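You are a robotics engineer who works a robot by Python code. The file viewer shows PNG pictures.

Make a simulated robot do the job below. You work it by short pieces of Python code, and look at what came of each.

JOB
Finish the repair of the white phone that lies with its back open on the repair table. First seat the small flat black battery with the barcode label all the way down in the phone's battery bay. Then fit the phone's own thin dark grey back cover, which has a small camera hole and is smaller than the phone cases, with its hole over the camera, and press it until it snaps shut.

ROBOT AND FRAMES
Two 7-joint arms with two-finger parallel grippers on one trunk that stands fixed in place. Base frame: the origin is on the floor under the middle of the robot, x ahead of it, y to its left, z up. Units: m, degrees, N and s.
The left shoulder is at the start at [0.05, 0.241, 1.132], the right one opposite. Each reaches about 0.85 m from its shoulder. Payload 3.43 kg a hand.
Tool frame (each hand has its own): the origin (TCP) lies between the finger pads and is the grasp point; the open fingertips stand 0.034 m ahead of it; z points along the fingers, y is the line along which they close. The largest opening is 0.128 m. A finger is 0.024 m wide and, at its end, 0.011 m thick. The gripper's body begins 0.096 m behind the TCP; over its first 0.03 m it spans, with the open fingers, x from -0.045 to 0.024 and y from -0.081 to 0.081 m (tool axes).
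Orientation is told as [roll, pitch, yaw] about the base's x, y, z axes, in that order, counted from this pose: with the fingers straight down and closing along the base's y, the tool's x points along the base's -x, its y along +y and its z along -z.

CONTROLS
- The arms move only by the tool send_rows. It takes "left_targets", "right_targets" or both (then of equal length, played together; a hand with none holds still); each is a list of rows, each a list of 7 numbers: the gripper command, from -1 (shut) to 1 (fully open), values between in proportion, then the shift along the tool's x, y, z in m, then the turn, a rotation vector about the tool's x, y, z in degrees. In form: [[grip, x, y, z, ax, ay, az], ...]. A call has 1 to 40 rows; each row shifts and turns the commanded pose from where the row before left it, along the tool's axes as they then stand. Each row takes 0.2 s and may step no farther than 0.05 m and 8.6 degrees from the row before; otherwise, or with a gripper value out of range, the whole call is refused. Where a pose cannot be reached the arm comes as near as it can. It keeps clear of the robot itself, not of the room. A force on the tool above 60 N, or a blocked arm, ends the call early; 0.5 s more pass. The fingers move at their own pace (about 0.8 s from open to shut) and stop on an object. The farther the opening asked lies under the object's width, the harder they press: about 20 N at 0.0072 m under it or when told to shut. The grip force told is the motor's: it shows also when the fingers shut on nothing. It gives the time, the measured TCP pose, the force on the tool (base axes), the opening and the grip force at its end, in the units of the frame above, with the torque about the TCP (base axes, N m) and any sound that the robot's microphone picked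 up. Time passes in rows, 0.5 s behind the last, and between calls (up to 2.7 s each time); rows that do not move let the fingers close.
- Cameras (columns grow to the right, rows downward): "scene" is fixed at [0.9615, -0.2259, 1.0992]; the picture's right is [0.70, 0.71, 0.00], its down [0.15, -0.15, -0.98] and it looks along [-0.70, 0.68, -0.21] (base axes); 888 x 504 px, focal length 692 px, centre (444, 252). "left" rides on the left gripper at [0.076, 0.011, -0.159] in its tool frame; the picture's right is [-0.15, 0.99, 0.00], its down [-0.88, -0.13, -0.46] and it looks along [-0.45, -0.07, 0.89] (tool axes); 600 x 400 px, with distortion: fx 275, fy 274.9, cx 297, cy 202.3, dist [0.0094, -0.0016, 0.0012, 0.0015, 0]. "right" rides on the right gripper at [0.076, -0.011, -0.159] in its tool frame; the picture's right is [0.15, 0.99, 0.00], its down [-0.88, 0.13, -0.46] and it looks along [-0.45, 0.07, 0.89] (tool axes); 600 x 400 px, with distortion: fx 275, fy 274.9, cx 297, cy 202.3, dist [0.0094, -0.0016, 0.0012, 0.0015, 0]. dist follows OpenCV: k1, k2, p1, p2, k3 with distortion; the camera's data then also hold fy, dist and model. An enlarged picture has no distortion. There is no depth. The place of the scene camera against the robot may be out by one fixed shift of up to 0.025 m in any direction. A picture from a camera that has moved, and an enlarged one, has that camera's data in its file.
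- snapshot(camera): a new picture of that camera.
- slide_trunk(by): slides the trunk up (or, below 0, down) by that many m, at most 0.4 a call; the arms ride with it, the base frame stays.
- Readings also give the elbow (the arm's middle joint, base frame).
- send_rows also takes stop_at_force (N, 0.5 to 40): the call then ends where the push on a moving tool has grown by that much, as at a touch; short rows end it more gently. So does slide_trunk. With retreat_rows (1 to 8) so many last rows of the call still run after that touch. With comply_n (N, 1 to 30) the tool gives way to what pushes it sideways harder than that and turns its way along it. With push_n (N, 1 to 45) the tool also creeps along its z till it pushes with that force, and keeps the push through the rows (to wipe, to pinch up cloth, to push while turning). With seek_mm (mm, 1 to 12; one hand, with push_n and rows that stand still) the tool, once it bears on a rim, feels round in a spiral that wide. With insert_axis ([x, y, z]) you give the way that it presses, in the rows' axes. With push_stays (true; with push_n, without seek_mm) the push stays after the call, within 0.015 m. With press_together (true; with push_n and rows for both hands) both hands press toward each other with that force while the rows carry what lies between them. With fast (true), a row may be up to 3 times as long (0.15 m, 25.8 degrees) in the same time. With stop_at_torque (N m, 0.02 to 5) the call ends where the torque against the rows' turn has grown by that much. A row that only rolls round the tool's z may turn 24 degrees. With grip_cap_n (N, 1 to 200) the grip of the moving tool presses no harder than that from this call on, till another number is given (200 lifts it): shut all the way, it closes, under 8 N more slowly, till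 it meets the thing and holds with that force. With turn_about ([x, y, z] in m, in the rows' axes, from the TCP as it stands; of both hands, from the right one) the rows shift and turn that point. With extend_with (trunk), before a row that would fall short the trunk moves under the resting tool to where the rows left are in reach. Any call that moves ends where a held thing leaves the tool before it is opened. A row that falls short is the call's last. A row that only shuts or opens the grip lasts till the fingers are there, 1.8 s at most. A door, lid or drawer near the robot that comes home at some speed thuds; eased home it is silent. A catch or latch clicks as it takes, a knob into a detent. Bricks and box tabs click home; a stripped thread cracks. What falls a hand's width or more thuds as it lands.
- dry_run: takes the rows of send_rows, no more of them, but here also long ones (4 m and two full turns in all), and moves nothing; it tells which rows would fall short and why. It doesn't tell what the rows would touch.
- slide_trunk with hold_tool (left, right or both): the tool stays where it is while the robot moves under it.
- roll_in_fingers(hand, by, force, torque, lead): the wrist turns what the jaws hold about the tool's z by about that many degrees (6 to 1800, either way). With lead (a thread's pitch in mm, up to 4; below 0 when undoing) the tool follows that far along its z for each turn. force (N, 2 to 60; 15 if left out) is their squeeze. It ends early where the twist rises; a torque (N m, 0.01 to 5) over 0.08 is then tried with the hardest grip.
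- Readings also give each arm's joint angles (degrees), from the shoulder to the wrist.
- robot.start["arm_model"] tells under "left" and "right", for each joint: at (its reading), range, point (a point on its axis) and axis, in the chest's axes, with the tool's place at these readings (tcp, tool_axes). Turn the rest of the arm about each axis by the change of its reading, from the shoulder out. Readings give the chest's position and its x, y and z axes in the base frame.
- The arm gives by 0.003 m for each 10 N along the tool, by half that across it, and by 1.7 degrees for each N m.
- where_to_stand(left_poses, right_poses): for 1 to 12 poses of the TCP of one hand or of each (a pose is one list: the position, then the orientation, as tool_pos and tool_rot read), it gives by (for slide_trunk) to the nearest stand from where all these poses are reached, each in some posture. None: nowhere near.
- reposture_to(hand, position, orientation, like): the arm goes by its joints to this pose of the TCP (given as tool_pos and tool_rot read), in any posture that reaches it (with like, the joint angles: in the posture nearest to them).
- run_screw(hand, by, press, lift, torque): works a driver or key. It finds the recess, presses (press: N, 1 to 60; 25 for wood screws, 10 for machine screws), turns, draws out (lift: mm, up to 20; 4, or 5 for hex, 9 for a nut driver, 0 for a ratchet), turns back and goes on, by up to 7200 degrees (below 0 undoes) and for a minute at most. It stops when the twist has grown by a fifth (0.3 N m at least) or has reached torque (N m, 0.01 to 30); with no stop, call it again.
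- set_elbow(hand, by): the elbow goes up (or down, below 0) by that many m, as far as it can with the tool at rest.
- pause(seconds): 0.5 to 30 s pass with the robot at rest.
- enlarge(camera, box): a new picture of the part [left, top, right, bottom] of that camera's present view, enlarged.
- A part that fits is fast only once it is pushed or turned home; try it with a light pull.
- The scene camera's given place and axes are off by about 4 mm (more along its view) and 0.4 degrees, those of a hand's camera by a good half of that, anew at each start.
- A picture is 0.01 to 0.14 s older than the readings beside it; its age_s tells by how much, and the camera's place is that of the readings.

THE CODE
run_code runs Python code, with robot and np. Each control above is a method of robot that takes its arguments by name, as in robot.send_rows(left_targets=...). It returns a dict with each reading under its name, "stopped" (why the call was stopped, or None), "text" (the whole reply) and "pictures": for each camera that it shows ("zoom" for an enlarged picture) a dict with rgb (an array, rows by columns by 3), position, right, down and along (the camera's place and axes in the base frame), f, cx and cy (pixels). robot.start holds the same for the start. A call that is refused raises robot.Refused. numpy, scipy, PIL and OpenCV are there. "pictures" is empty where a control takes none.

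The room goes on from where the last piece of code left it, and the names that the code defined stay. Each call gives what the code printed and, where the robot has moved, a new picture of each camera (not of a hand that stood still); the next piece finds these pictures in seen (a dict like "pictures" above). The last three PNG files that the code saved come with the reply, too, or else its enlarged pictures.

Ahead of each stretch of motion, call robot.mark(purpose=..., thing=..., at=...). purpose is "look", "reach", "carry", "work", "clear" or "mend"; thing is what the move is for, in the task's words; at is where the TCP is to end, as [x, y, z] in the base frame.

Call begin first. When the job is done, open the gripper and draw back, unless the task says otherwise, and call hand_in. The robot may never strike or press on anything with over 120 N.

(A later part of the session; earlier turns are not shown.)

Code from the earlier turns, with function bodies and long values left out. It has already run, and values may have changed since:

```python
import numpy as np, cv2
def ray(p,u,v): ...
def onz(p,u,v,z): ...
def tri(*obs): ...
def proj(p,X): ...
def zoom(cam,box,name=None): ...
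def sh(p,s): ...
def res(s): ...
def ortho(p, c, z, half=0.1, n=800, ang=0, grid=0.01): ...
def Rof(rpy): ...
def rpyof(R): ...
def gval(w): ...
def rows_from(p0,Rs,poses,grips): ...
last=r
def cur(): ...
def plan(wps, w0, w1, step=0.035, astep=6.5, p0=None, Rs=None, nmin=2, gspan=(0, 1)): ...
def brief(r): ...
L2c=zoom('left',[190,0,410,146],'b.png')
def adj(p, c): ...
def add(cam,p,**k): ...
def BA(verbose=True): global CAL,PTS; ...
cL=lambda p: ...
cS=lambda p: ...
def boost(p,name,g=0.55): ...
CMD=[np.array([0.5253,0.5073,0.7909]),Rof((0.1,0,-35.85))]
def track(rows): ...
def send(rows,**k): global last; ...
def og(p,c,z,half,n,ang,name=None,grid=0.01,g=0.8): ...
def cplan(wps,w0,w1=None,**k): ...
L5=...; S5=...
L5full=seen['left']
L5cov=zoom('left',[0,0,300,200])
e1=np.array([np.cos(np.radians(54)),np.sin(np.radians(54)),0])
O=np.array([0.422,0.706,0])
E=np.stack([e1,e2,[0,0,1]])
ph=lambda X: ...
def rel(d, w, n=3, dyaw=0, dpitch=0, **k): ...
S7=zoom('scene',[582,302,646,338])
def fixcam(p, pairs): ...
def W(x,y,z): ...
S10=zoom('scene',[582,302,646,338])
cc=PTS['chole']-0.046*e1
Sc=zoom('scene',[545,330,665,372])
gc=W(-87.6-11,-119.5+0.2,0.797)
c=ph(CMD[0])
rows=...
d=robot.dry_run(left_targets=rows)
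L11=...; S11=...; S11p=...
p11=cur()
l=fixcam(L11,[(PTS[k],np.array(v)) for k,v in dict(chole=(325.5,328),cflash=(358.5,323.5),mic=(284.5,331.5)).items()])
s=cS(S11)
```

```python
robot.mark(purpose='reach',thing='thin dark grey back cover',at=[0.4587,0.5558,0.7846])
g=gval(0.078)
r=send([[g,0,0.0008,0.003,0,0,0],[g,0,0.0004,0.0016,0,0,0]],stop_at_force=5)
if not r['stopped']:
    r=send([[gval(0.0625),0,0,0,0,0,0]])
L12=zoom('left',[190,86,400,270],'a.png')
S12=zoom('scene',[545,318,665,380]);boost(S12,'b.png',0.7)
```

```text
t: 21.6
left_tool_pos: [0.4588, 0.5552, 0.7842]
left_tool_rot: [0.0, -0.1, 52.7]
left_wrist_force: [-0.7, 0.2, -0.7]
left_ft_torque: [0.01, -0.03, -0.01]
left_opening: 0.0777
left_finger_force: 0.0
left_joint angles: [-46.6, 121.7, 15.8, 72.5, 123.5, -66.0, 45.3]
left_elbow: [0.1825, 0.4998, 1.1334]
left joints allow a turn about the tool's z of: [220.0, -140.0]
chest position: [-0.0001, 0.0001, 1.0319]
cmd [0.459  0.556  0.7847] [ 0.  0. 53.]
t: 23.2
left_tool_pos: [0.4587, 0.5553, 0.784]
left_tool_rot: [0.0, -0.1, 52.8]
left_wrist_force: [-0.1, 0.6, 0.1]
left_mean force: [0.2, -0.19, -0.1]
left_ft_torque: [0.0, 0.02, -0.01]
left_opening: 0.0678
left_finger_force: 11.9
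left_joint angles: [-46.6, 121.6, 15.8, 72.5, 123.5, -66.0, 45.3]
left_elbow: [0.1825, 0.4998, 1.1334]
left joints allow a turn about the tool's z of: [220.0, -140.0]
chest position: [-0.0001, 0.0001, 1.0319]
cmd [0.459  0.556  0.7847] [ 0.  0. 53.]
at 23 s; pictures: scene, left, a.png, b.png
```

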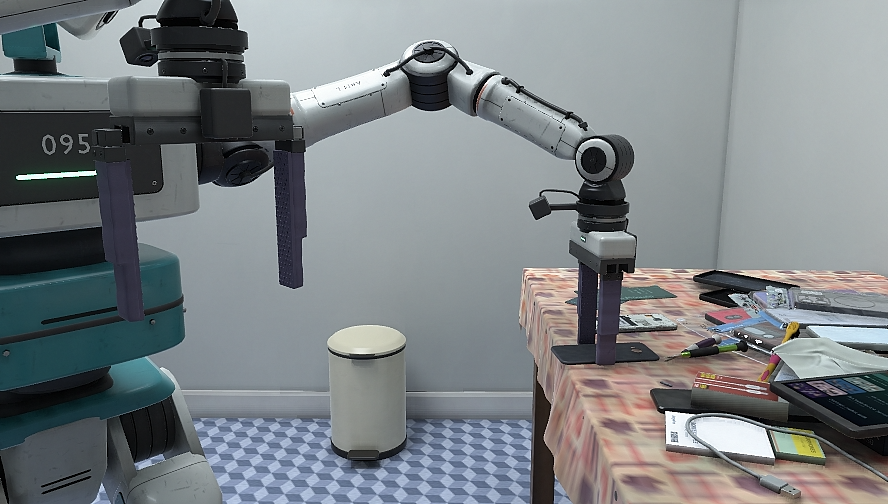

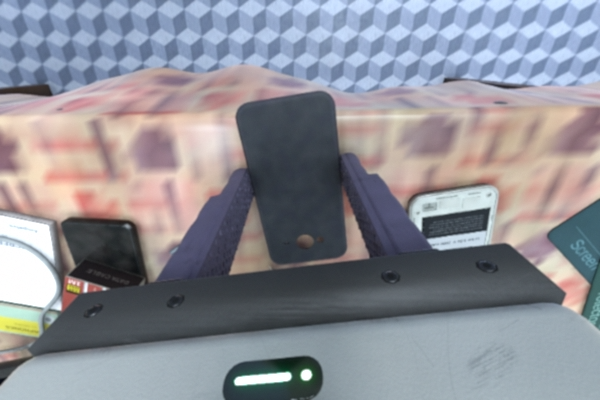

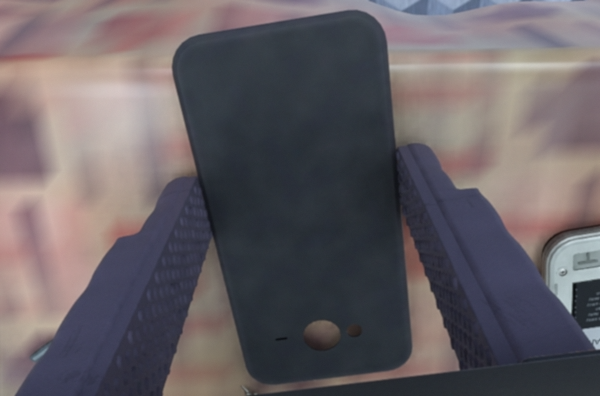

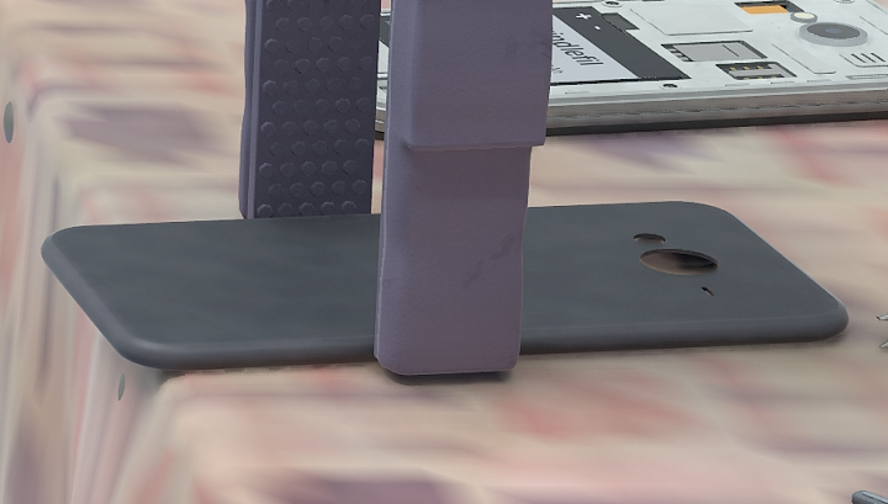

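```python
c=ph(CMD[0])
tgt=W(-13.5,-0.3,0.801)
rows=cplan([(W(c[0]+1,c[1]+2,0.803),(0,0,53)),(W(-60,-62,0.821),(0,0,53.7)),(W(-17,-5,0.813),(0,0,54.3)),(tgt,(0,0,54.3))],0.0625,step=0.018)
d=robot.dry_run(left_targets=rows);print(len(rows),d['text'])
if d['text'].startswith('every row'):
    robot.mark(purpose='carry',thing='thin dark grey back cover',at=[float(tgt[0]),float(tgt[1]),0.79])
    r=send(rows);print(ph(cur()[0]))
    L13a=zoom('left',[226,80,346,160]);boost(L13a,'a.png',0.7)
    L13b=zoom('left',[255,202,355,268]);boost(L13b,'b.png',0.7)
    S13=zoom('scene',[578,292,682,345]);boost(S13,'c.png',0.7)
    L13=zoom('left',[190,80,400,270])
```

```text
12 every row is in reach
t: 26.0
left_tool_pos: [0.4153, 0.6948, 0.8004]
left_tool_rot: [0.0, 0.2, 54.2]
left_wrist_force: [-0.2, -0.5, 0.1]
left_ft_torque: [-0.03, -0.01, 0.01]
left_opening: 0.0678
left_finger_force: 12.1
left_joint angles: [-57.0, 117.0, 19.4, 42.5, 130.6, -76.1, 19.3]
left_elbow: [0.1849, 0.5131, 1.0977]
left joints allow a turn about the tool's z of: [190.0, -160.0]
chest position: [0.0, 0.0002, 1.0319]
cmd [0.4143 0.6949 0.801 ] [ 0.   0.  54.3]
[-12.9992  -1.1628 800.4   ]
at 26 s; pictures: scene, left, a.png, b.png, c.png
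```

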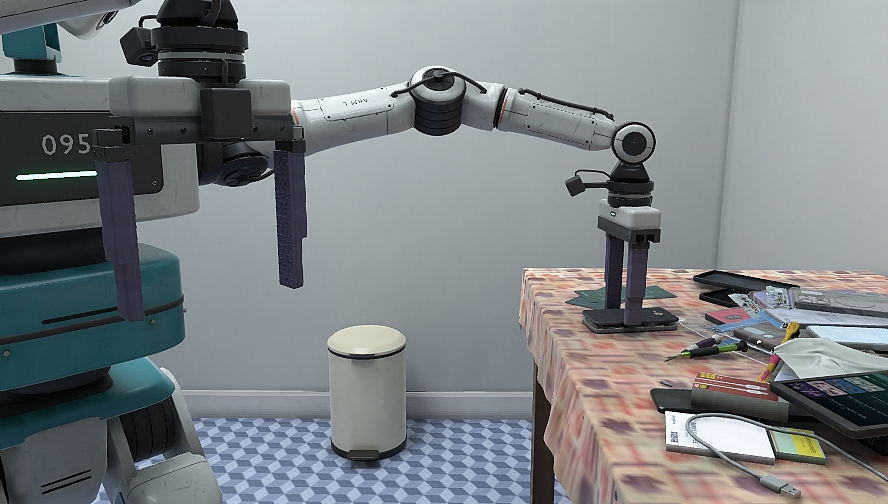

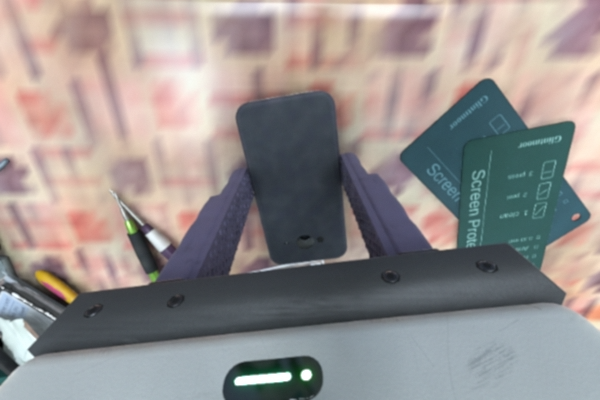

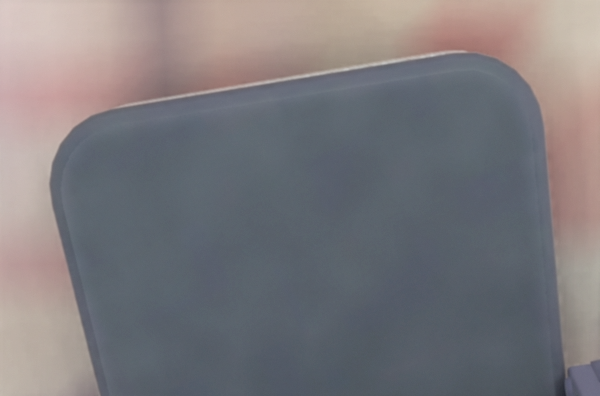

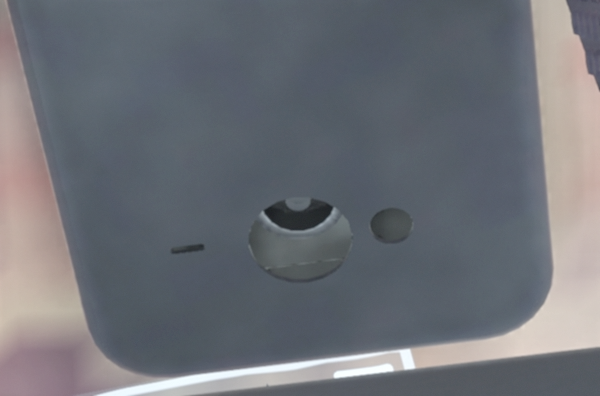

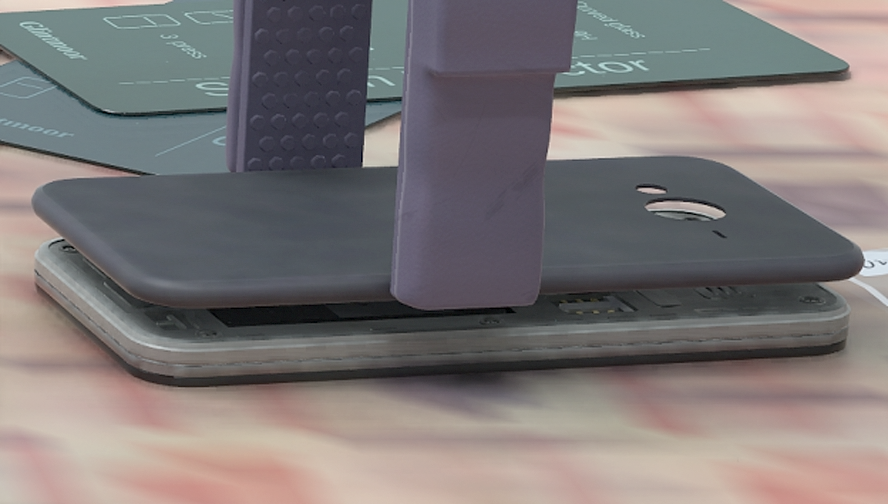

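```python
l=cL(L13b);s=cS(S13)
for n,a,b in [('hole',(300.5,239.5),(686,209)),('flash',(392,225.5),(652,189)),('mic',(187.5,249),(720,234))]:
    X,e=tri((l,*a),(s,*b));print(n,ph(X),e)
print('lens hand',ph(onz(l,298,203,PTS['lens'][2])),'before',ph(PTS['lens']))
print('phone screws in scene, before/after')
for a,b in [((691,212),(691,187)),((812,289),(812,265.5)),((491,311),(491,287.5))]:
    print(ph(onz(cS(S5),*a,0.7584)),ph(onz(cS(S11p),*b,0.7584)))
for a,b in [((58,222),(59,226)),((283,360),(284,364)),((741,341),(742,344))]:
    print(ph(onz(cS(S7),*a,0.7584)),ph(onz(cS(S10),*b,0.7584)))
# register pictures to the cloth
def gray(im): return cv2.cvtColor(im,cv2.COLOR_RGB2GRAY).astype(np.float32)
def hp(im):
    x=im.astype(np.float32);x=np.log(x[...,1]+10)
    return cv2.GaussianBlur(x,(0,0),1.5)-cv2.GaussianBlur(x,(0,0),12)
def reg(pa,pb,spots,z=0.75,half=0.018):
    out=[]
    for x,y in spots:
        A=hp(ortho(pa,W(x,y,0),z,half+0.005,int((half+0.005)*1e4),54));Bq=hp(ortho(pb,W(x,y,0),z,half+0.005,int((half+0.005)*1e4),54))[25:-25,25:-25]
        m=cv2.matchTemplate(A,Bq,cv2.TM_CCOEFF_NORMED);j,i=np.unravel_index(m.argmax(),m.shape)
        out.append((x,y,(i-25)*0.2,-(j-25)*0.2,m.max()))
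    return np.array(out)
L13full=seen['left']
spots=[(-80,-70),(-40,-80),(0,-90),(-95,0),(-80,70),(-50,70),(-40,140),(0,150),(-10,110)]
print(reg(cL(L5full),cL(L13full),spots))
og(cL(L13),O,0.7695,0.085,1020,54,'a.png',g=0.6);og(cL(L5),O,0.7575,0.085,1020,54,'b.png');
```

```text
hole [ 47.4428   0.3016 768.0324] [0.0, 0.0]
flash [ 46.8685  13.3645 768.0657] [0.1, 0.1]
mic [ 46.5486 -15.727  768.1686] [0.1, 0.1]
lens hand [ 47.06     0.207  759.4826] before [ 45.9208  -1.2748 759.4826]
phone screws in scene, before/after
[ 59.621   22.7839 758.4   ] [ 59.4204  22.3575 758.4   ]
[ 60.2646 -25.4587 758.4   ] [ 59.6599 -26.6852 758.4   ]
[ -2.9013 -29.0385 758.4   ] [ -3.4254 -30.2468 758.4   ]
[-62.8457  24.5092 758.4   ] [-63.2604  23.0127 758.4   ]
[-55.7618 -27.9796 758.4   ] [-56.167  -29.3409 758.4   ]
[ -3.0763 -29.0585 758.4   ] [ -3.4064 -30.089  758.4   ]
[[-80.     -70.      -2.2     -0.6      0.1819]
 [-40.     -80.       0.      -2.8      0.201 ]
 [  0.     -90.       5.       1.8      0.5922]
 [-95.       0.      -1.6     -2.2      0.972 ]
 [-80.      70.      -1.6     -2.       0.9527]
 [-50.      70.      -1.4     -1.8      0.9544]
 [-40.     140.      -1.4     -1.6      0.9857]
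 [  0.     150.      -1.2     -1.6      0.9607]
 [-10.     110.      -1.2     -1.8      0.9803]]
at 26 s; pictures: a.png, b.png
```

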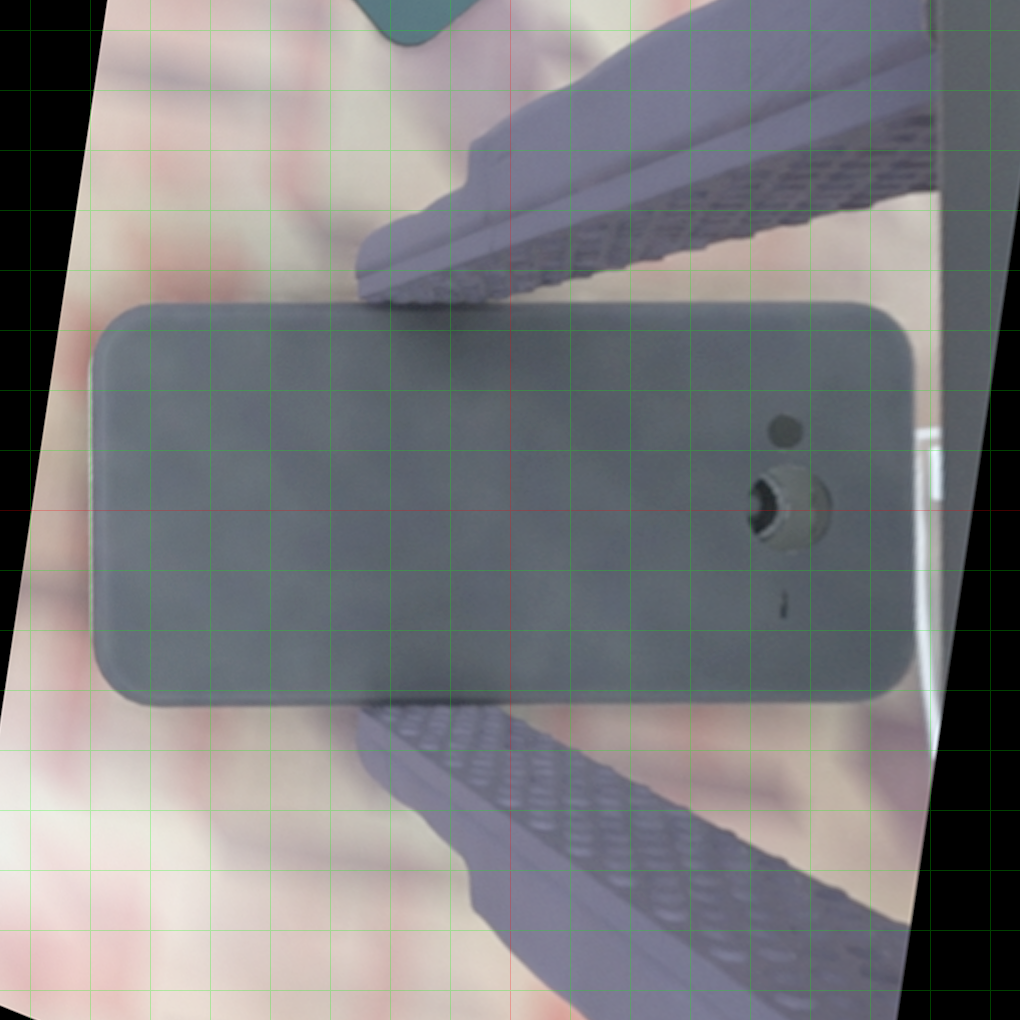

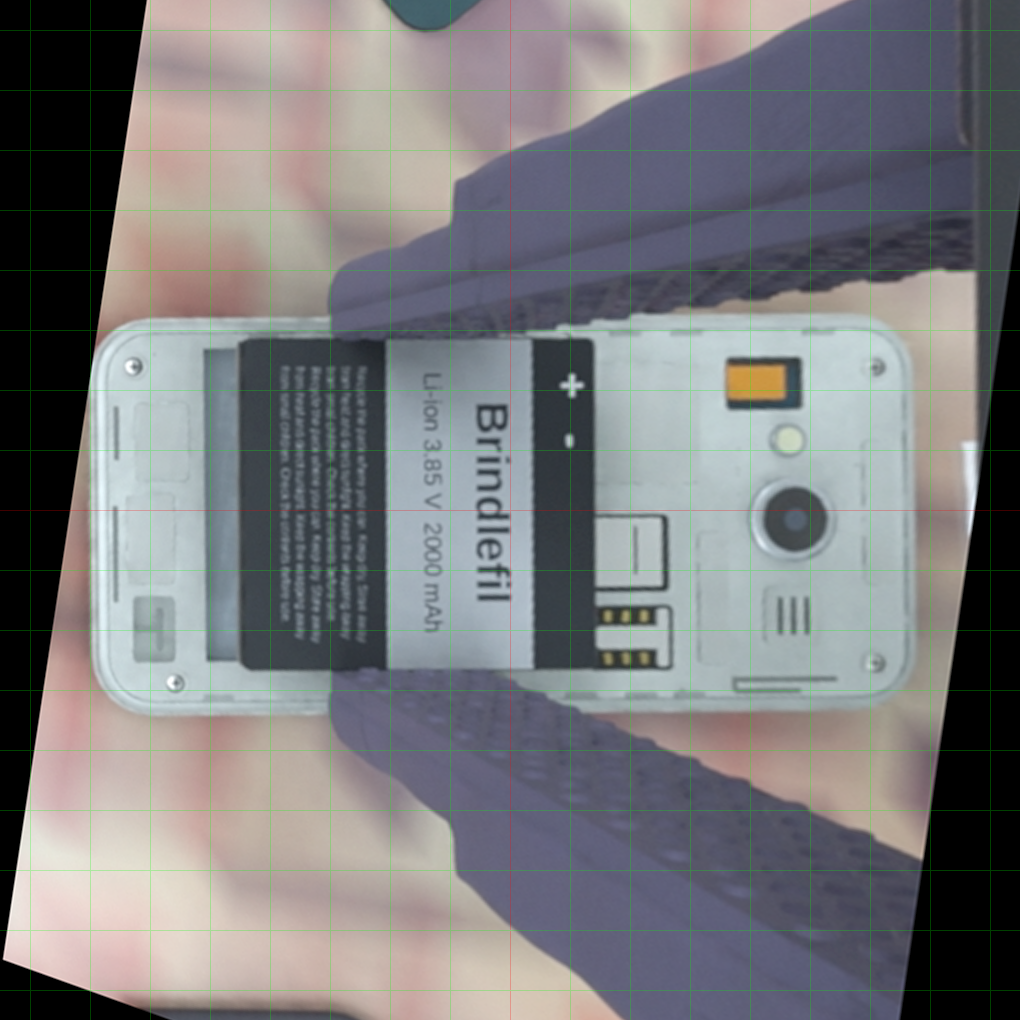

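```python
def covercheck(Lb,Sx,Lf,hs):
    R_=reg(cL(L5full),cL(Lf),spots[3:]);d=R_[:,2:4].mean(0)+[-0.05,-0.15];print('reg',d,R_[:,4].min())
    l=sh(cL(Lb),np.array([d[0],d[1],0])@E/1000);s=cS(Sx)
    for n,a,b in zip(['hole','flash','mic'],[(300.5,239.5),(392,225.5),(187.5,249)],hs):
        X,e=tri((l,*a),(s,*b));print(n,ph(X),e)
    return l
l=covercheck(L13b,S13,L13full,[(686,209),(652,189),(720,234)]);print('lens',ph(onz(l,298,203,0.7593)))
robot.mark(purpose='carry',thing='thin dark grey back cover',at=[0.4145,0.6944,0.79])
r=rel((-0.5,0.1,-5),0.0625,n=3,dyaw=0.1)
L14full=robot.snapshot(camera='left')['pictures']['left']
L14a=zoom('left',[226,80,346,160]);boost(L14a,'a.png',0.7)
L14b=zoom('left',[255,202,355,268]);boost(L14b,'b.png',0.7)
S14=zoom('scene',[578,292,682,345]);boost(S14,'c.png',0.7)
```

```text
reg [-1.45   -1.9833] 0.9527026414871216
hole [ 46.107   -1.7398 768.5042] [0.3, 0.3]
flash [ 45.5338  11.304  768.5386] [0.3, 0.3]
mic [ 45.2128 -17.7459 768.6406] [0.3, 0.3]
lens [ 45.7332  -1.7885 759.3   ]
t: 26.7
left_tool_pos: [0.4158, 0.6944, 0.7947]
left_tool_rot: [0.0, 0.1, 54.2]
left_wrist_force: [0.0, 0.4, 0.7]
left_ft_torque: [0.01, 0.0, 0.03]
left_opening: 0.0678
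left_finger_force: 12.4
left_joint angles: [-57.7, 116.9, 19.6, 42.6, 130.7, -75.5, 19.4]
left_elbow: [0.1808, 0.5132, 1.0944]
left joints allow a turn about the tool's z of: [190.0, -160.0]
chest position: [-0.0001, 0.0001, 1.0319]
cmd [0.4139 0.6946 0.796 ] [ 0.   0.  54.4]
at 27 s; pictures: scene, left, a.png, b.png, c.png
```

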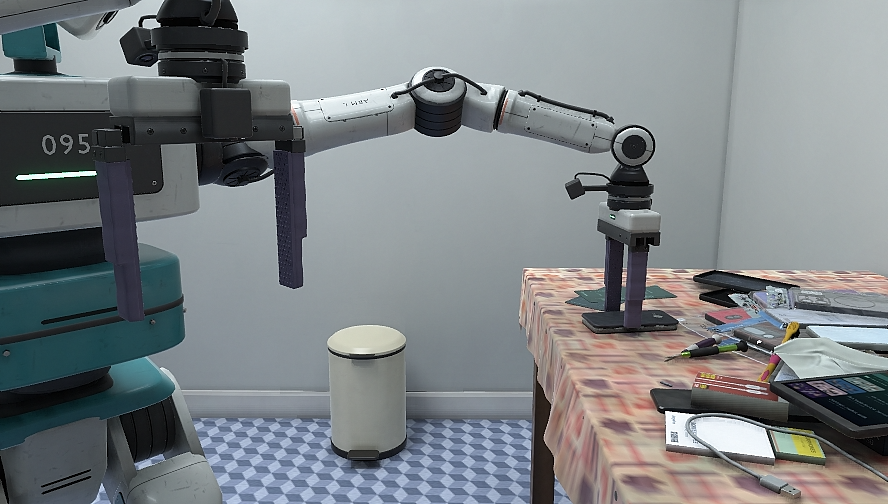

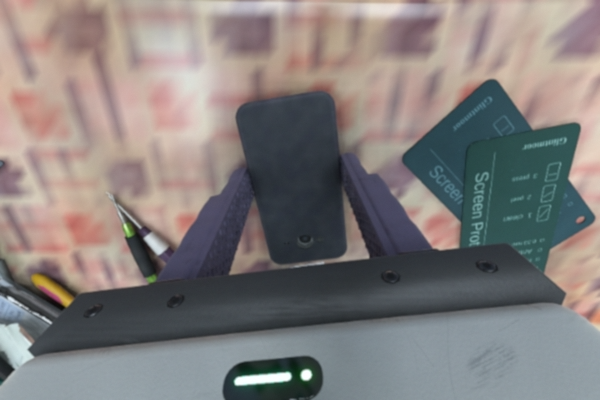

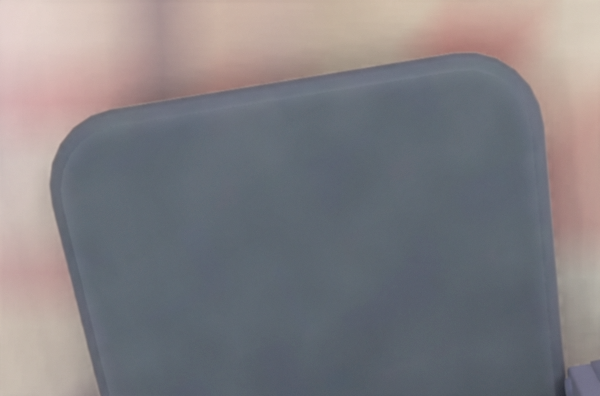

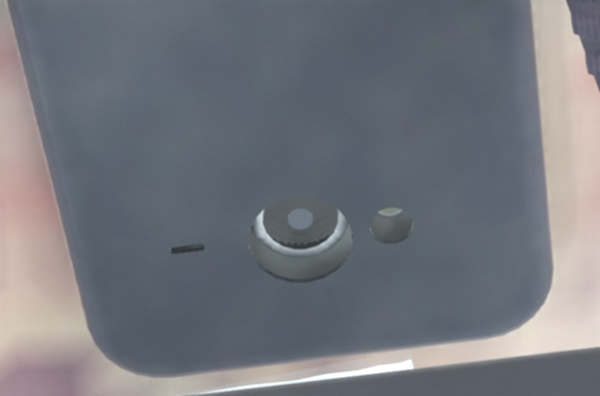

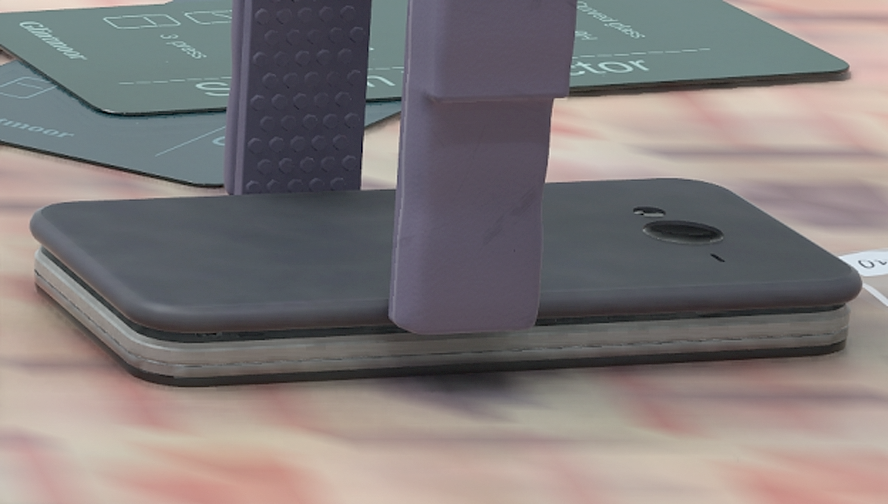

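```python
l=covercheck(L14b,S14,L14full,[(683,232),(649,212),(717,258)]);print('lens',ph(onz(l,300.5,218,0.7593)))
robot.mark(purpose='carry',thing='thin dark grey back cover',at=[0.4145,0.6944,0.791])
r=rel((0,0,-4.5),0.0625,n=4)
L15b=zoom('left',[255,202,355,268]);boost(L15b,'b.png',0.7)
S15=zoom('scene',[578,292,682,345]);boost(S15,'c.png',0.7)
```

```text
reg [-1.6833 -1.7833] 0.9516670107841492
hole [ 45.8551  -2.3286 764.4501] [0.0, 0.0]
flash [ 45.3121  10.7629 764.4203] [0.1, 0.1]
mic [ 44.9786 -18.3935 764.4985] [0.1, 0.1]
lens [ 45.7951  -2.1862 759.3   ]
t: 27.8
left_tool_pos: [0.4159, 0.6952, 0.7901]
left_tool_rot: [0.0, 0.2, 54.2]
left_wrist_force: [0.2, -1.3, 0.7]
left_ft_torque: [-0.03, 0.02, 0.01]
left_opening: 0.0678
left_finger_force: 12.4
left_joint angles: [-58.9, 117.1, 20.1, 42.0, 131.3, -75.3, 19.0]
left_elbow: [0.1868, 0.5162, 1.0921]
left joints allow a turn about the tool's z of: [190.0, -160.0]
chest position: [-0.0001, 0.0001, 1.0319]
cmd [0.4139 0.6946 0.7915] [ 0.   0.  54.4]
at 28 s; pictures: scene, left, b.png, c.png
```

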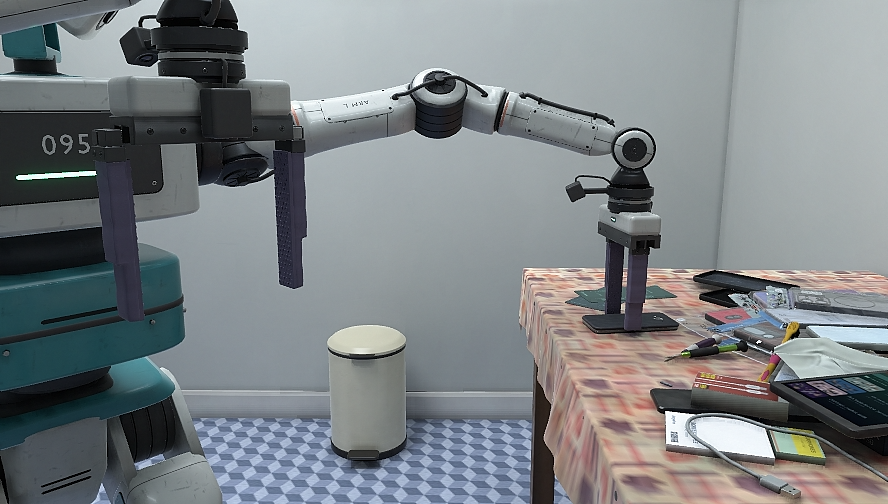

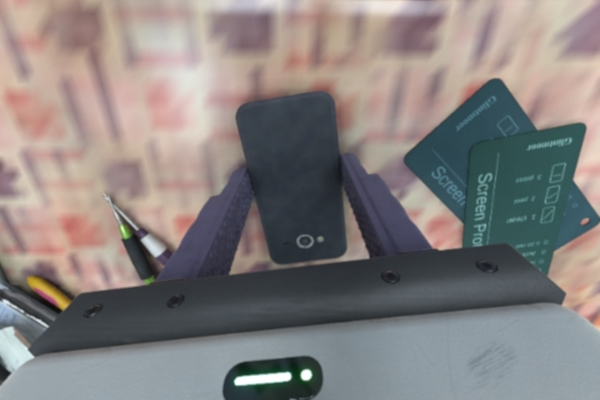

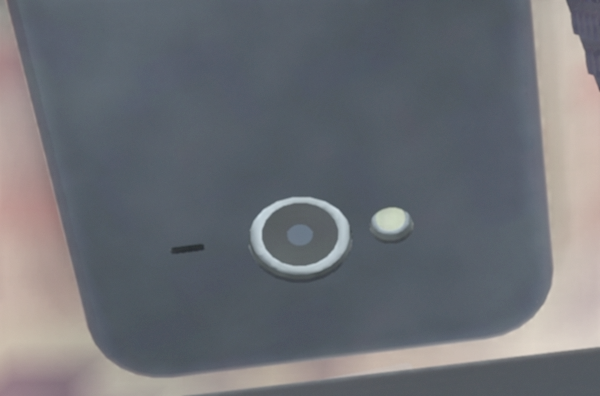

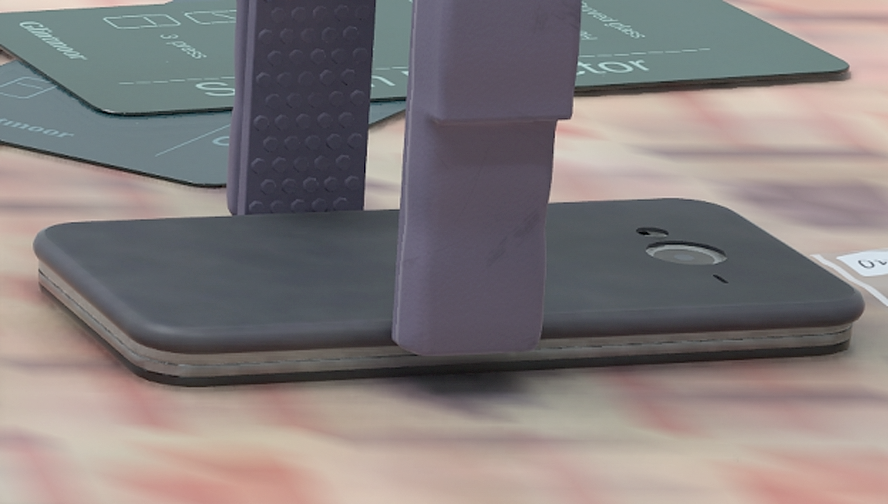

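```python
c=ph(CMD[0]);print(c)
def relrows(xe):
    poses=[(CMD[0],CMD[1]),(W(c[0],c[1],0.798),CMD[1]),(W(c[0]+1,c[1],0.803),CMD[1]),(W(c[0]*0.6+xe*0.4,c[1],0.804),CMD[1]),(W(c[0]*0.2+xe*0.8,c[1],0.803),CMD[1]),(W(xe,c[1],0.7995),CMD[1])]
    return rows_from(CMD[0],CMD[1],poses,[gval(0.076),gval(0.076),gval(0.076),gval(0.03),gval(0.03),gval(0.03)])
for xe in (-8,-5,-2):
    print(xe,robot.dry_run(left_targets=relrows(xe)+[[gval(0.03),0,0,0.02,0,0,0]])['text'])
```

```text
[-14.   -0.2 791.5]
-8 every row is in reach
-5 every row is in reach
-2 every row is in reach
at 28 s; pictures: scene
```

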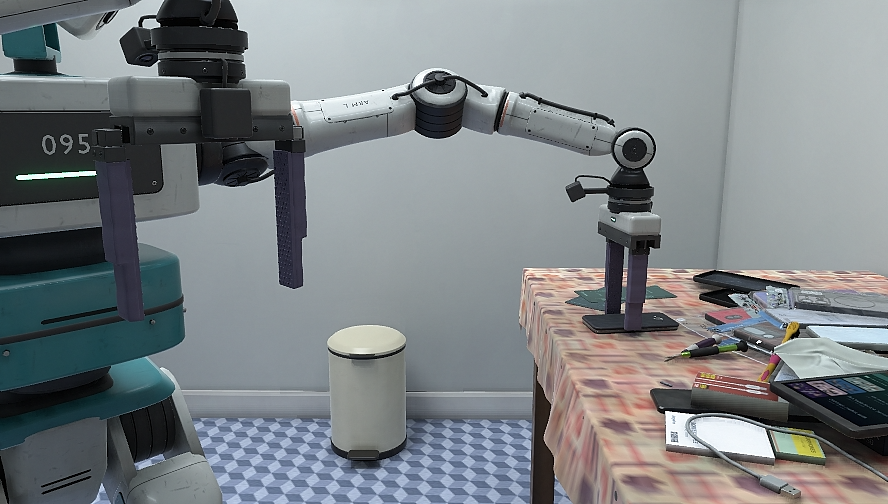

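```python
robot.mark(purpose='work',thing='thin dark grey back cover',at=[float(x) for x in W(-3,-0.5,0.7935)])
r=send(relrows(-3))
g=gval(0.03);pre=[CMD[0].copy(),CMD[1].copy()]
r=send([[g,0,0,0.002,0,0,0]]*2+[[g,0,0,0,0,0,0]]*7,push_n=25)
L16=zoom('left',[200,66,400,266]);boost(L16,'b.png',0.7)
S16=zoom('scene',[578,292,682,345]);boost(S16,'c.png',0.7)
```

```text
t: 30.2
left_tool_pos: [0.4224, 0.7034, 0.7996]
left_tool_rot: [0.0, 0.2, 54.2]
left_wrist_force: [0.0, 0.5, 0.3]
left_ft_torque: [-0.01, 0.0, 0.05]
left_opening: 0.0305
left_finger_force: 0.1
left_joint angles: [-63.8, 119.2, 22.6, 34.9, 134.2, -77.9, 15.7]
left_elbow: [0.2008, 0.5082, 1.086]
left joints allow a turn about the tool's z of: [190.0, -160.0]
chest position: [-0.0001, 0.0001, 1.0319]
cmd [0.4204 0.7035 0.7995] [ 0.   0.  54.4]
t: 32.4
left_tool_pos: [0.4223, 0.703, 0.7934]
left_tool_rot: [0.1, -0.1, 54.2]
left_wrist_force: [-5.0, 0.8, 25.4]
left_mean force: [-4.91, 0.25, 23.79]
left_ft_torque: [0.0, 0.15, -0.05]
left_opening: 0.0305
left_finger_force: 0.0
left_joint angles: [-65.9, 119.2, 23.5, 34.3, 134.8, -76.9, 15.4]
left_elbow: [0.1988, 0.509, 1.0798]
left joints allow a turn about the tool's z of: [180.0, -160.0]
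chest position: [-0.0028, -0.0025, 1.032]
heard: snap
cmd [0.4223 0.703  0.7934] [ 0.1 -0.1 54.2]
at 32 s; pictures: scene, left, b.png, c.png
```

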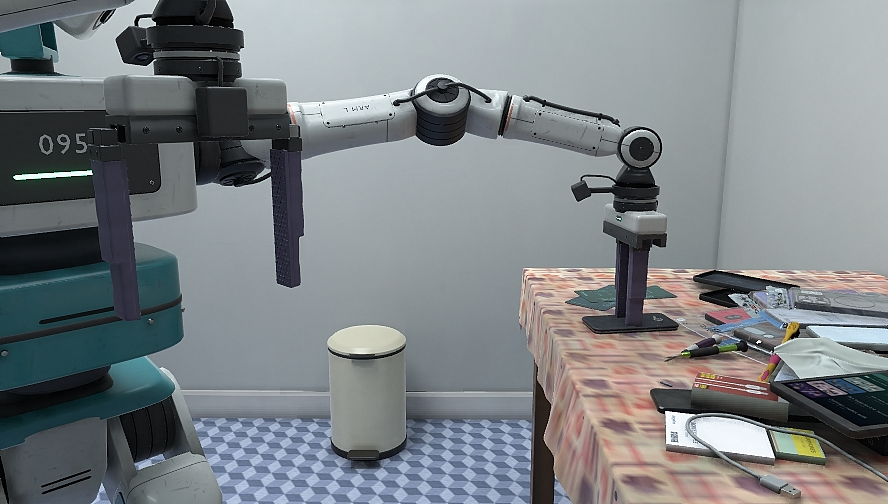

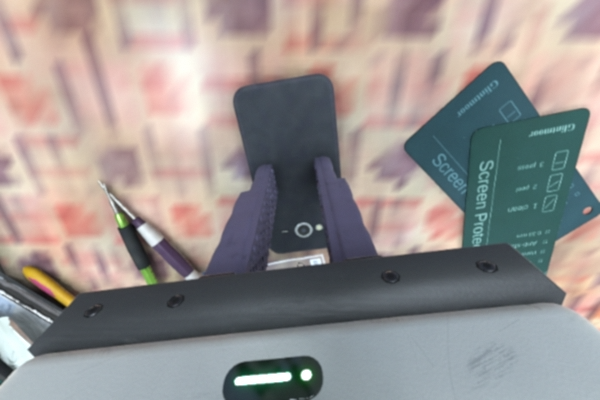

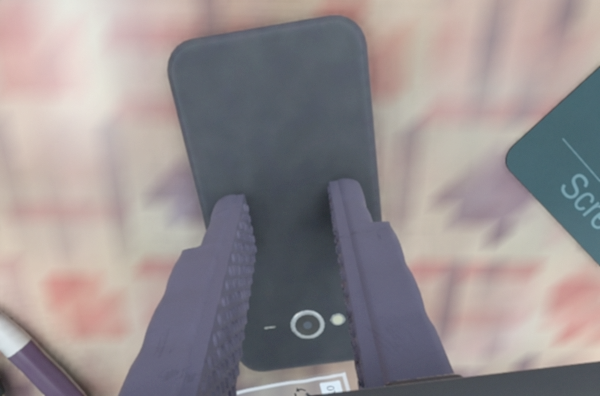

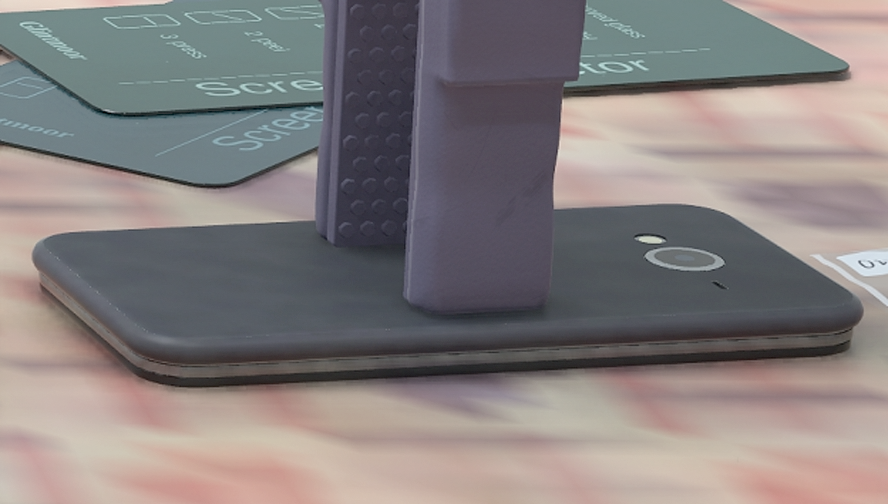

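```python
E1=zoom('scene',[578,308,630,338]);E2=zoom('scene',[632,306,684,336])
robot.mark(purpose='work',thing='thin dark grey back cover',at=[float(x) for x in W(-4,-0.5,0.801)])
r=send([[gval(0.03),0,0,-0.007,0,0,0],[gval(0.03),0,0,-0.008,0,0,0],[gval(0.03),0.001,0,-0.005,0,0,0]])
print(ph(cur()[0]))
E3=zoom('scene',[578,308,630,338]);E4=zoom('scene',[632,306,684,336])
im=np.vstack([np.hstack([E1['rgb'],E2['rgb']]),np.hstack([E3['rgb'],E4['rgb']])])
boost({'rgb':im},'a.png',0.6)
L17=zoom('left',[200,66,400,266]);boost(L17,'b.png',0.7)
S17=zoom('scene',[578,292,682,345]);boost(S17,'c.png',0.7)
```

```text
t: 33.5
left_tool_pos: [0.4219, 0.7025, 0.7996]
left_tool_rot: [0.2, 0.1, 54.2]
left_wrist_force: [1.2, -0.2, 0.4]
left_ft_torque: [0.0, 0.01, -0.01]
left_opening: 0.0305
left_finger_force: 0.0
left_joint angles: [-63.3, 118.9, 22.8, 35.5, 133.4, -77.8, 16.1]
left_elbow: [0.1982, 0.5109, 1.0899]
left joints allow a turn about the tool's z of: [190.0, -160.0]
chest position: [-0.0005, -0.0003, 1.0313]
cmd [0.4217 0.7021 0.8134] [ 0.1 -0.1 54.2]
[ -2.8903  -1.9763 799.6   ]
at 33 s; pictures: scene, left, a.png, b.png, c.png
```

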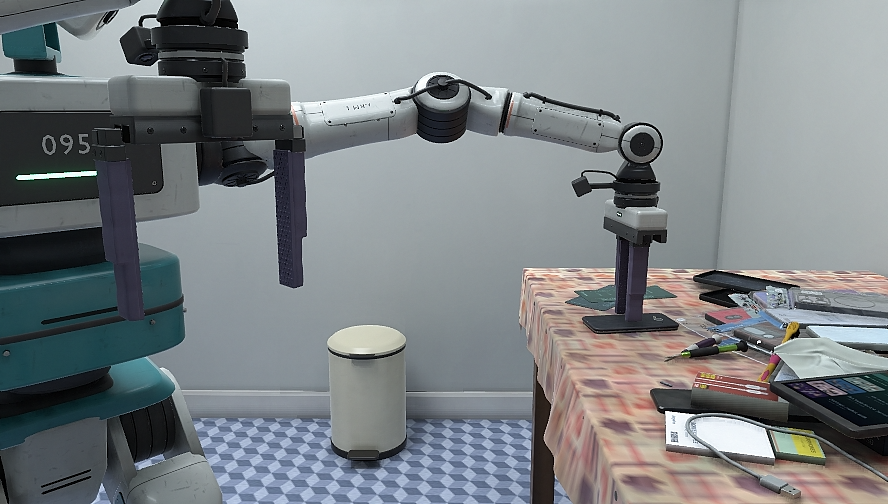

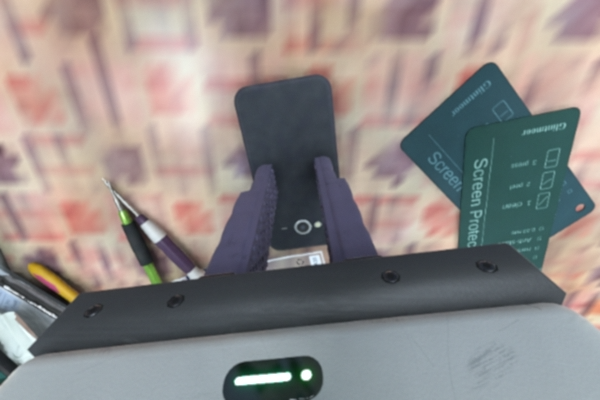

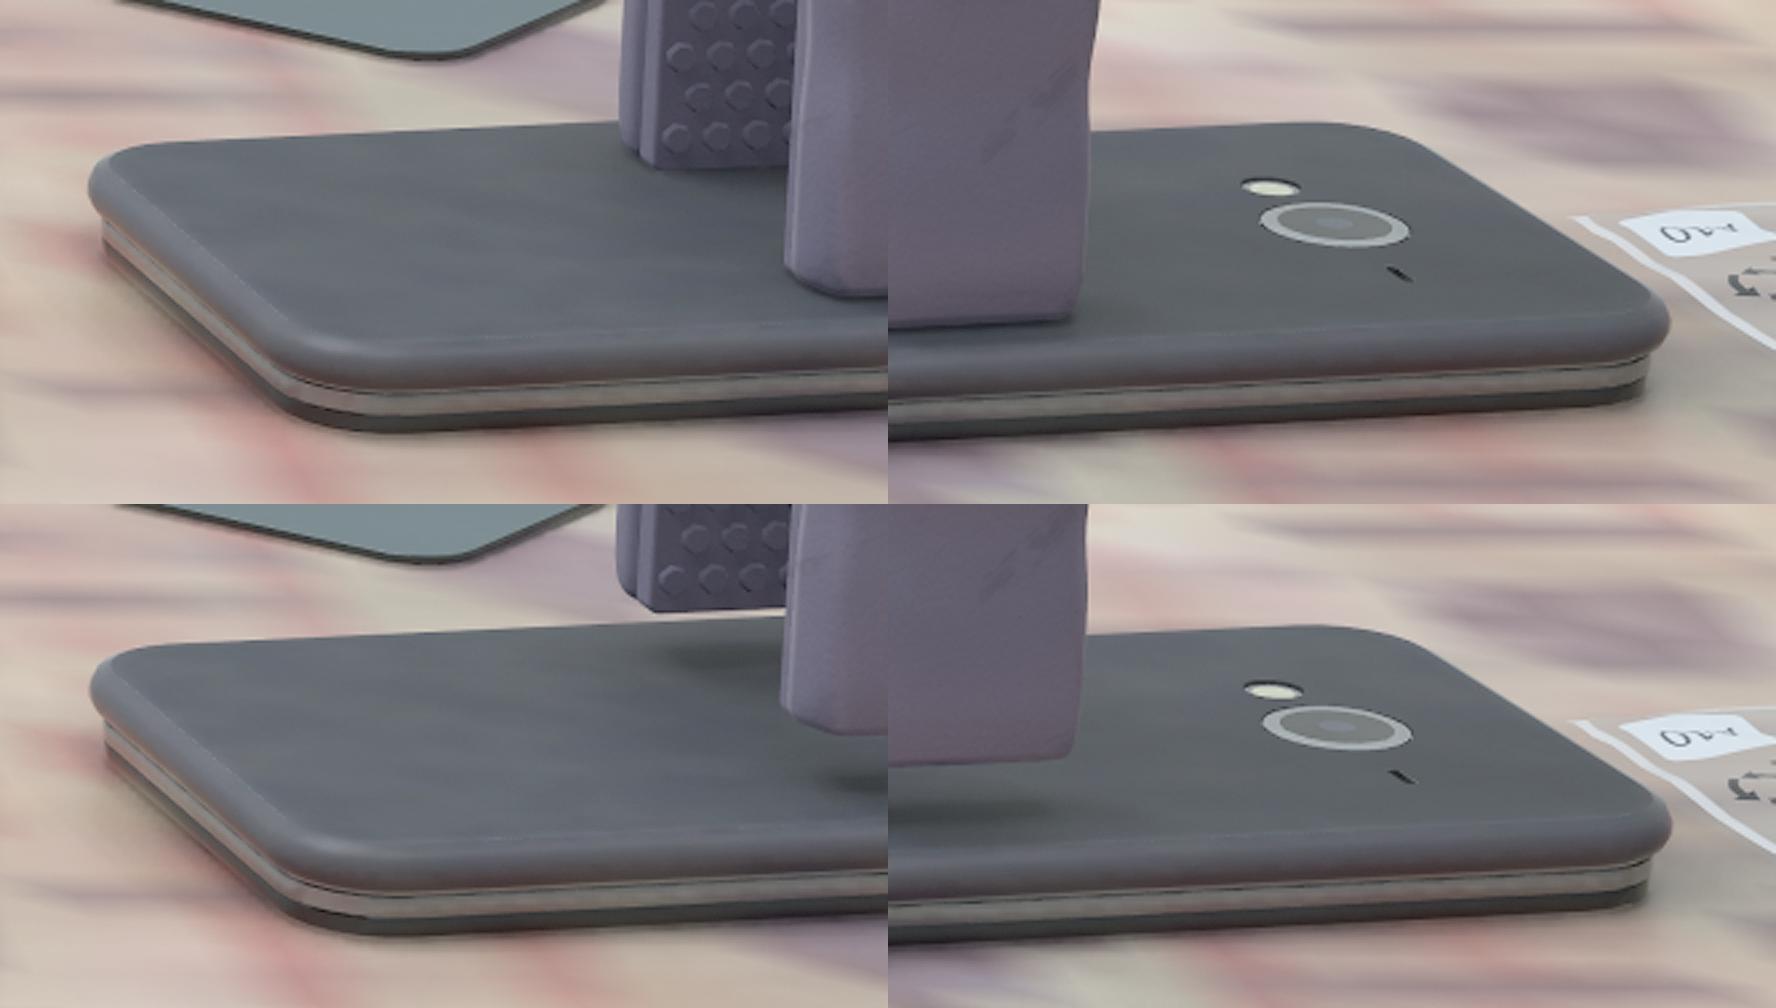

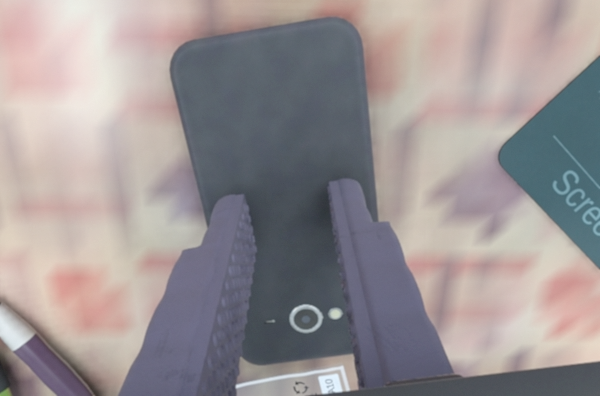

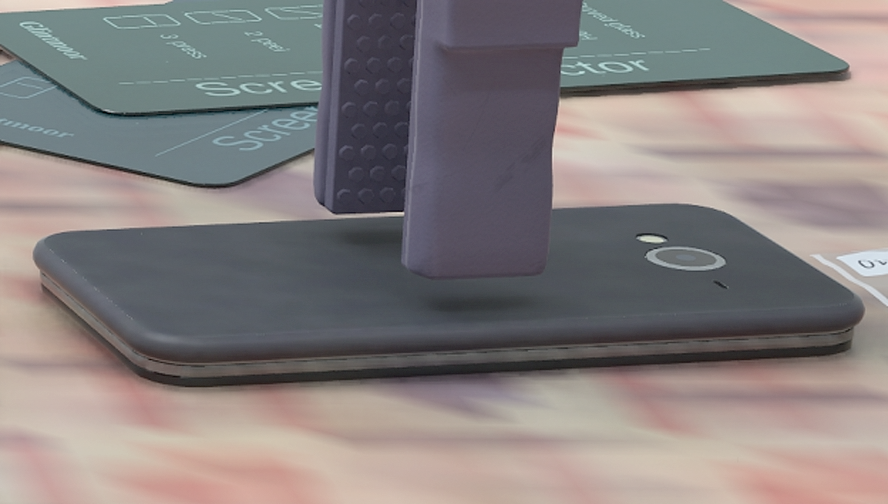

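```python
p,Rr=cur();CMD[0]=np.array([0.4219,0.7025,0.7996]);CMD[1]=Rof((0,0,54.3))
lensT=Rr.T@(onz(cL(L17),306,318.5,L17['position'][2]-0.159-0.034-0.0057)-L17['position'])+[0.076,0.011,-0.159]
ref=Rr.T@(onz(cL(L15b),300.5,239.5,L15b['position'][2]-0.159-0.034+0.004)-L15b['position'])+[0.076,0.011,-0.159]
print(lensT,ref);dy=float(np.clip(lensT[1]-ref[1],-0.002,0.002))
robot.mark(purpose='work',thing='thin dark grey back cover',at=[0.4219,0.7025,0.7935])
g=gval(0.079)
r=send([[g,0,0,0,0,0,0],[g,0.0005,dy*0.7,0.004,0,0,0],[g,0,dy*0.3,0.0035,0,0,0],[g,0,0,0.002,0,0,0]])
S18=zoom('scene',[578,292,682,345]);boost(S18,'a.png',0.7)
L18=zoom('left',[200,66,400,266]);boost(L18,'b.png',0.7)
```

```text
[-0.0502 -0.0016  0.0394] [-0.0587 -0.0008  0.0297]
t: 35.2
left_tool_pos: [0.4209, 0.7011, 0.7882]
left_tool_rot: [0.2, 0.1, 54.2]
left_wrist_force: [-0.9, 0.6, 0.3]
left_ft_torque: [0.01, -0.01, 0.0]
left_opening: 0.0791
left_finger_force: 0.0
left_joint angles: [-64.4, 118.7, 23.1, 36.2, 133.7, -76.6, 16.3]
left_elbow: [0.1972, 0.5072, 1.0814]
left joints allow a turn about the tool's z of: [190.0, -160.0]
chest position: [-0.0006, -0.0004, 1.0314]
cmd [0.4223 0.7016 0.7901] [ 0.   0.  54.3]
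at 35 s; pictures: scene, left, a.png, b.png
```

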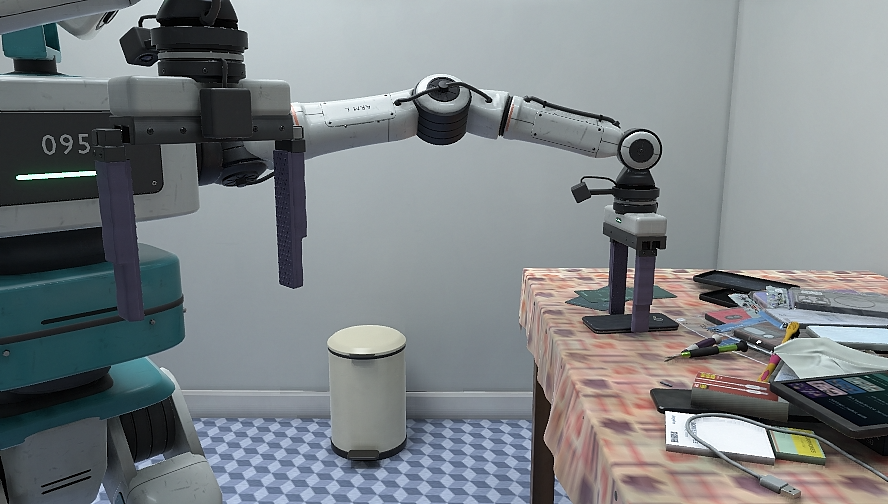

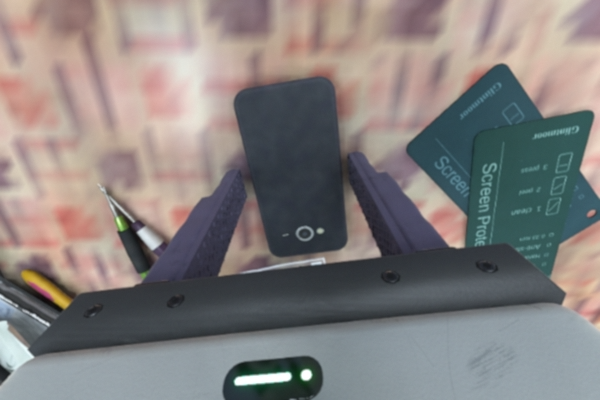

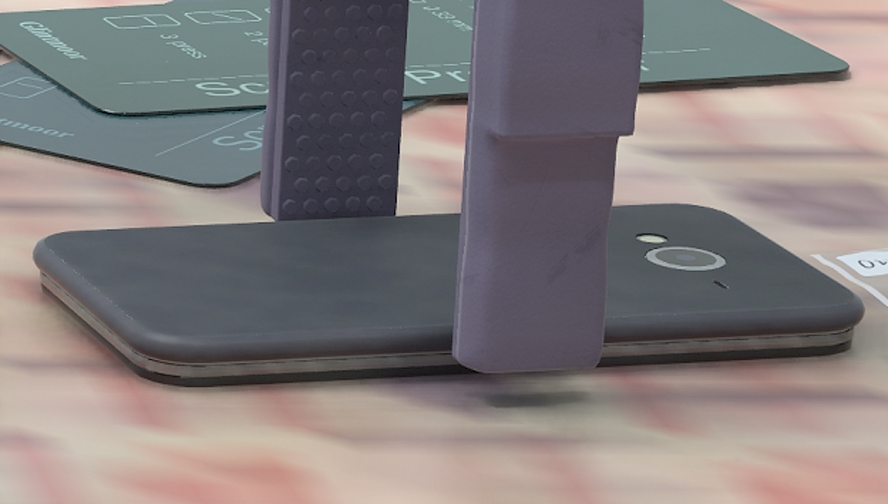

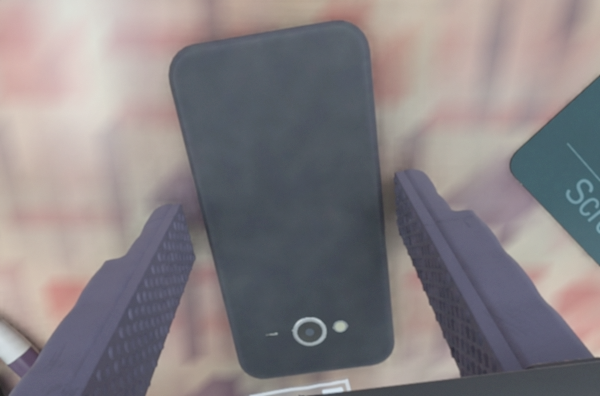

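```python
g=gval(0.0625)
r=send([[g,0,0,0,0,0,0],[g,0,0,-0.002,0,0,0],[g,0,0,-0.0025,0,0,0],[g,0,0,0,0,0,0],[g,0,0,0,0,0,0]])
S19=zoom('scene',[578,292,682,345]);boost(S19,'a.png',0.7)
E5=zoom('scene',[578,308,630,338]);E6=zoom('scene',[632,306,684,336])
boost({'rgb':np.hstack([E5['rgb'],E6['rgb']])},'b.png',0.6)
```

```text
t: 36.8
left_tool_pos: [0.4205, 0.7023, 0.7928]
left_tool_rot: [0.2, 0.2, 54.2]
left_wrist_force: [0.5, -0.2, -1.5]
left_mean force: [-0.16, 0.03, -1.72]
left_ft_torque: [-0.02, 0.0, -0.01]
left_opening: 0.0683
left_finger_force: 11.6
left_joint angles: [-63.9, 118.6, 23.0, 36.0, 133.4, -77.1, 16.2]
left_elbow: [0.1982, 0.5074, 1.0869]
left joints allow a turn about the tool's z of: [190.0, -160.0]
chest position: [-0.0005, -0.0003, 1.0313]
cmd [0.4223 0.7016 0.7946] [ 0.   0.  54.3]
at 37 s; pictures: scene, left, a.png, b.png
```

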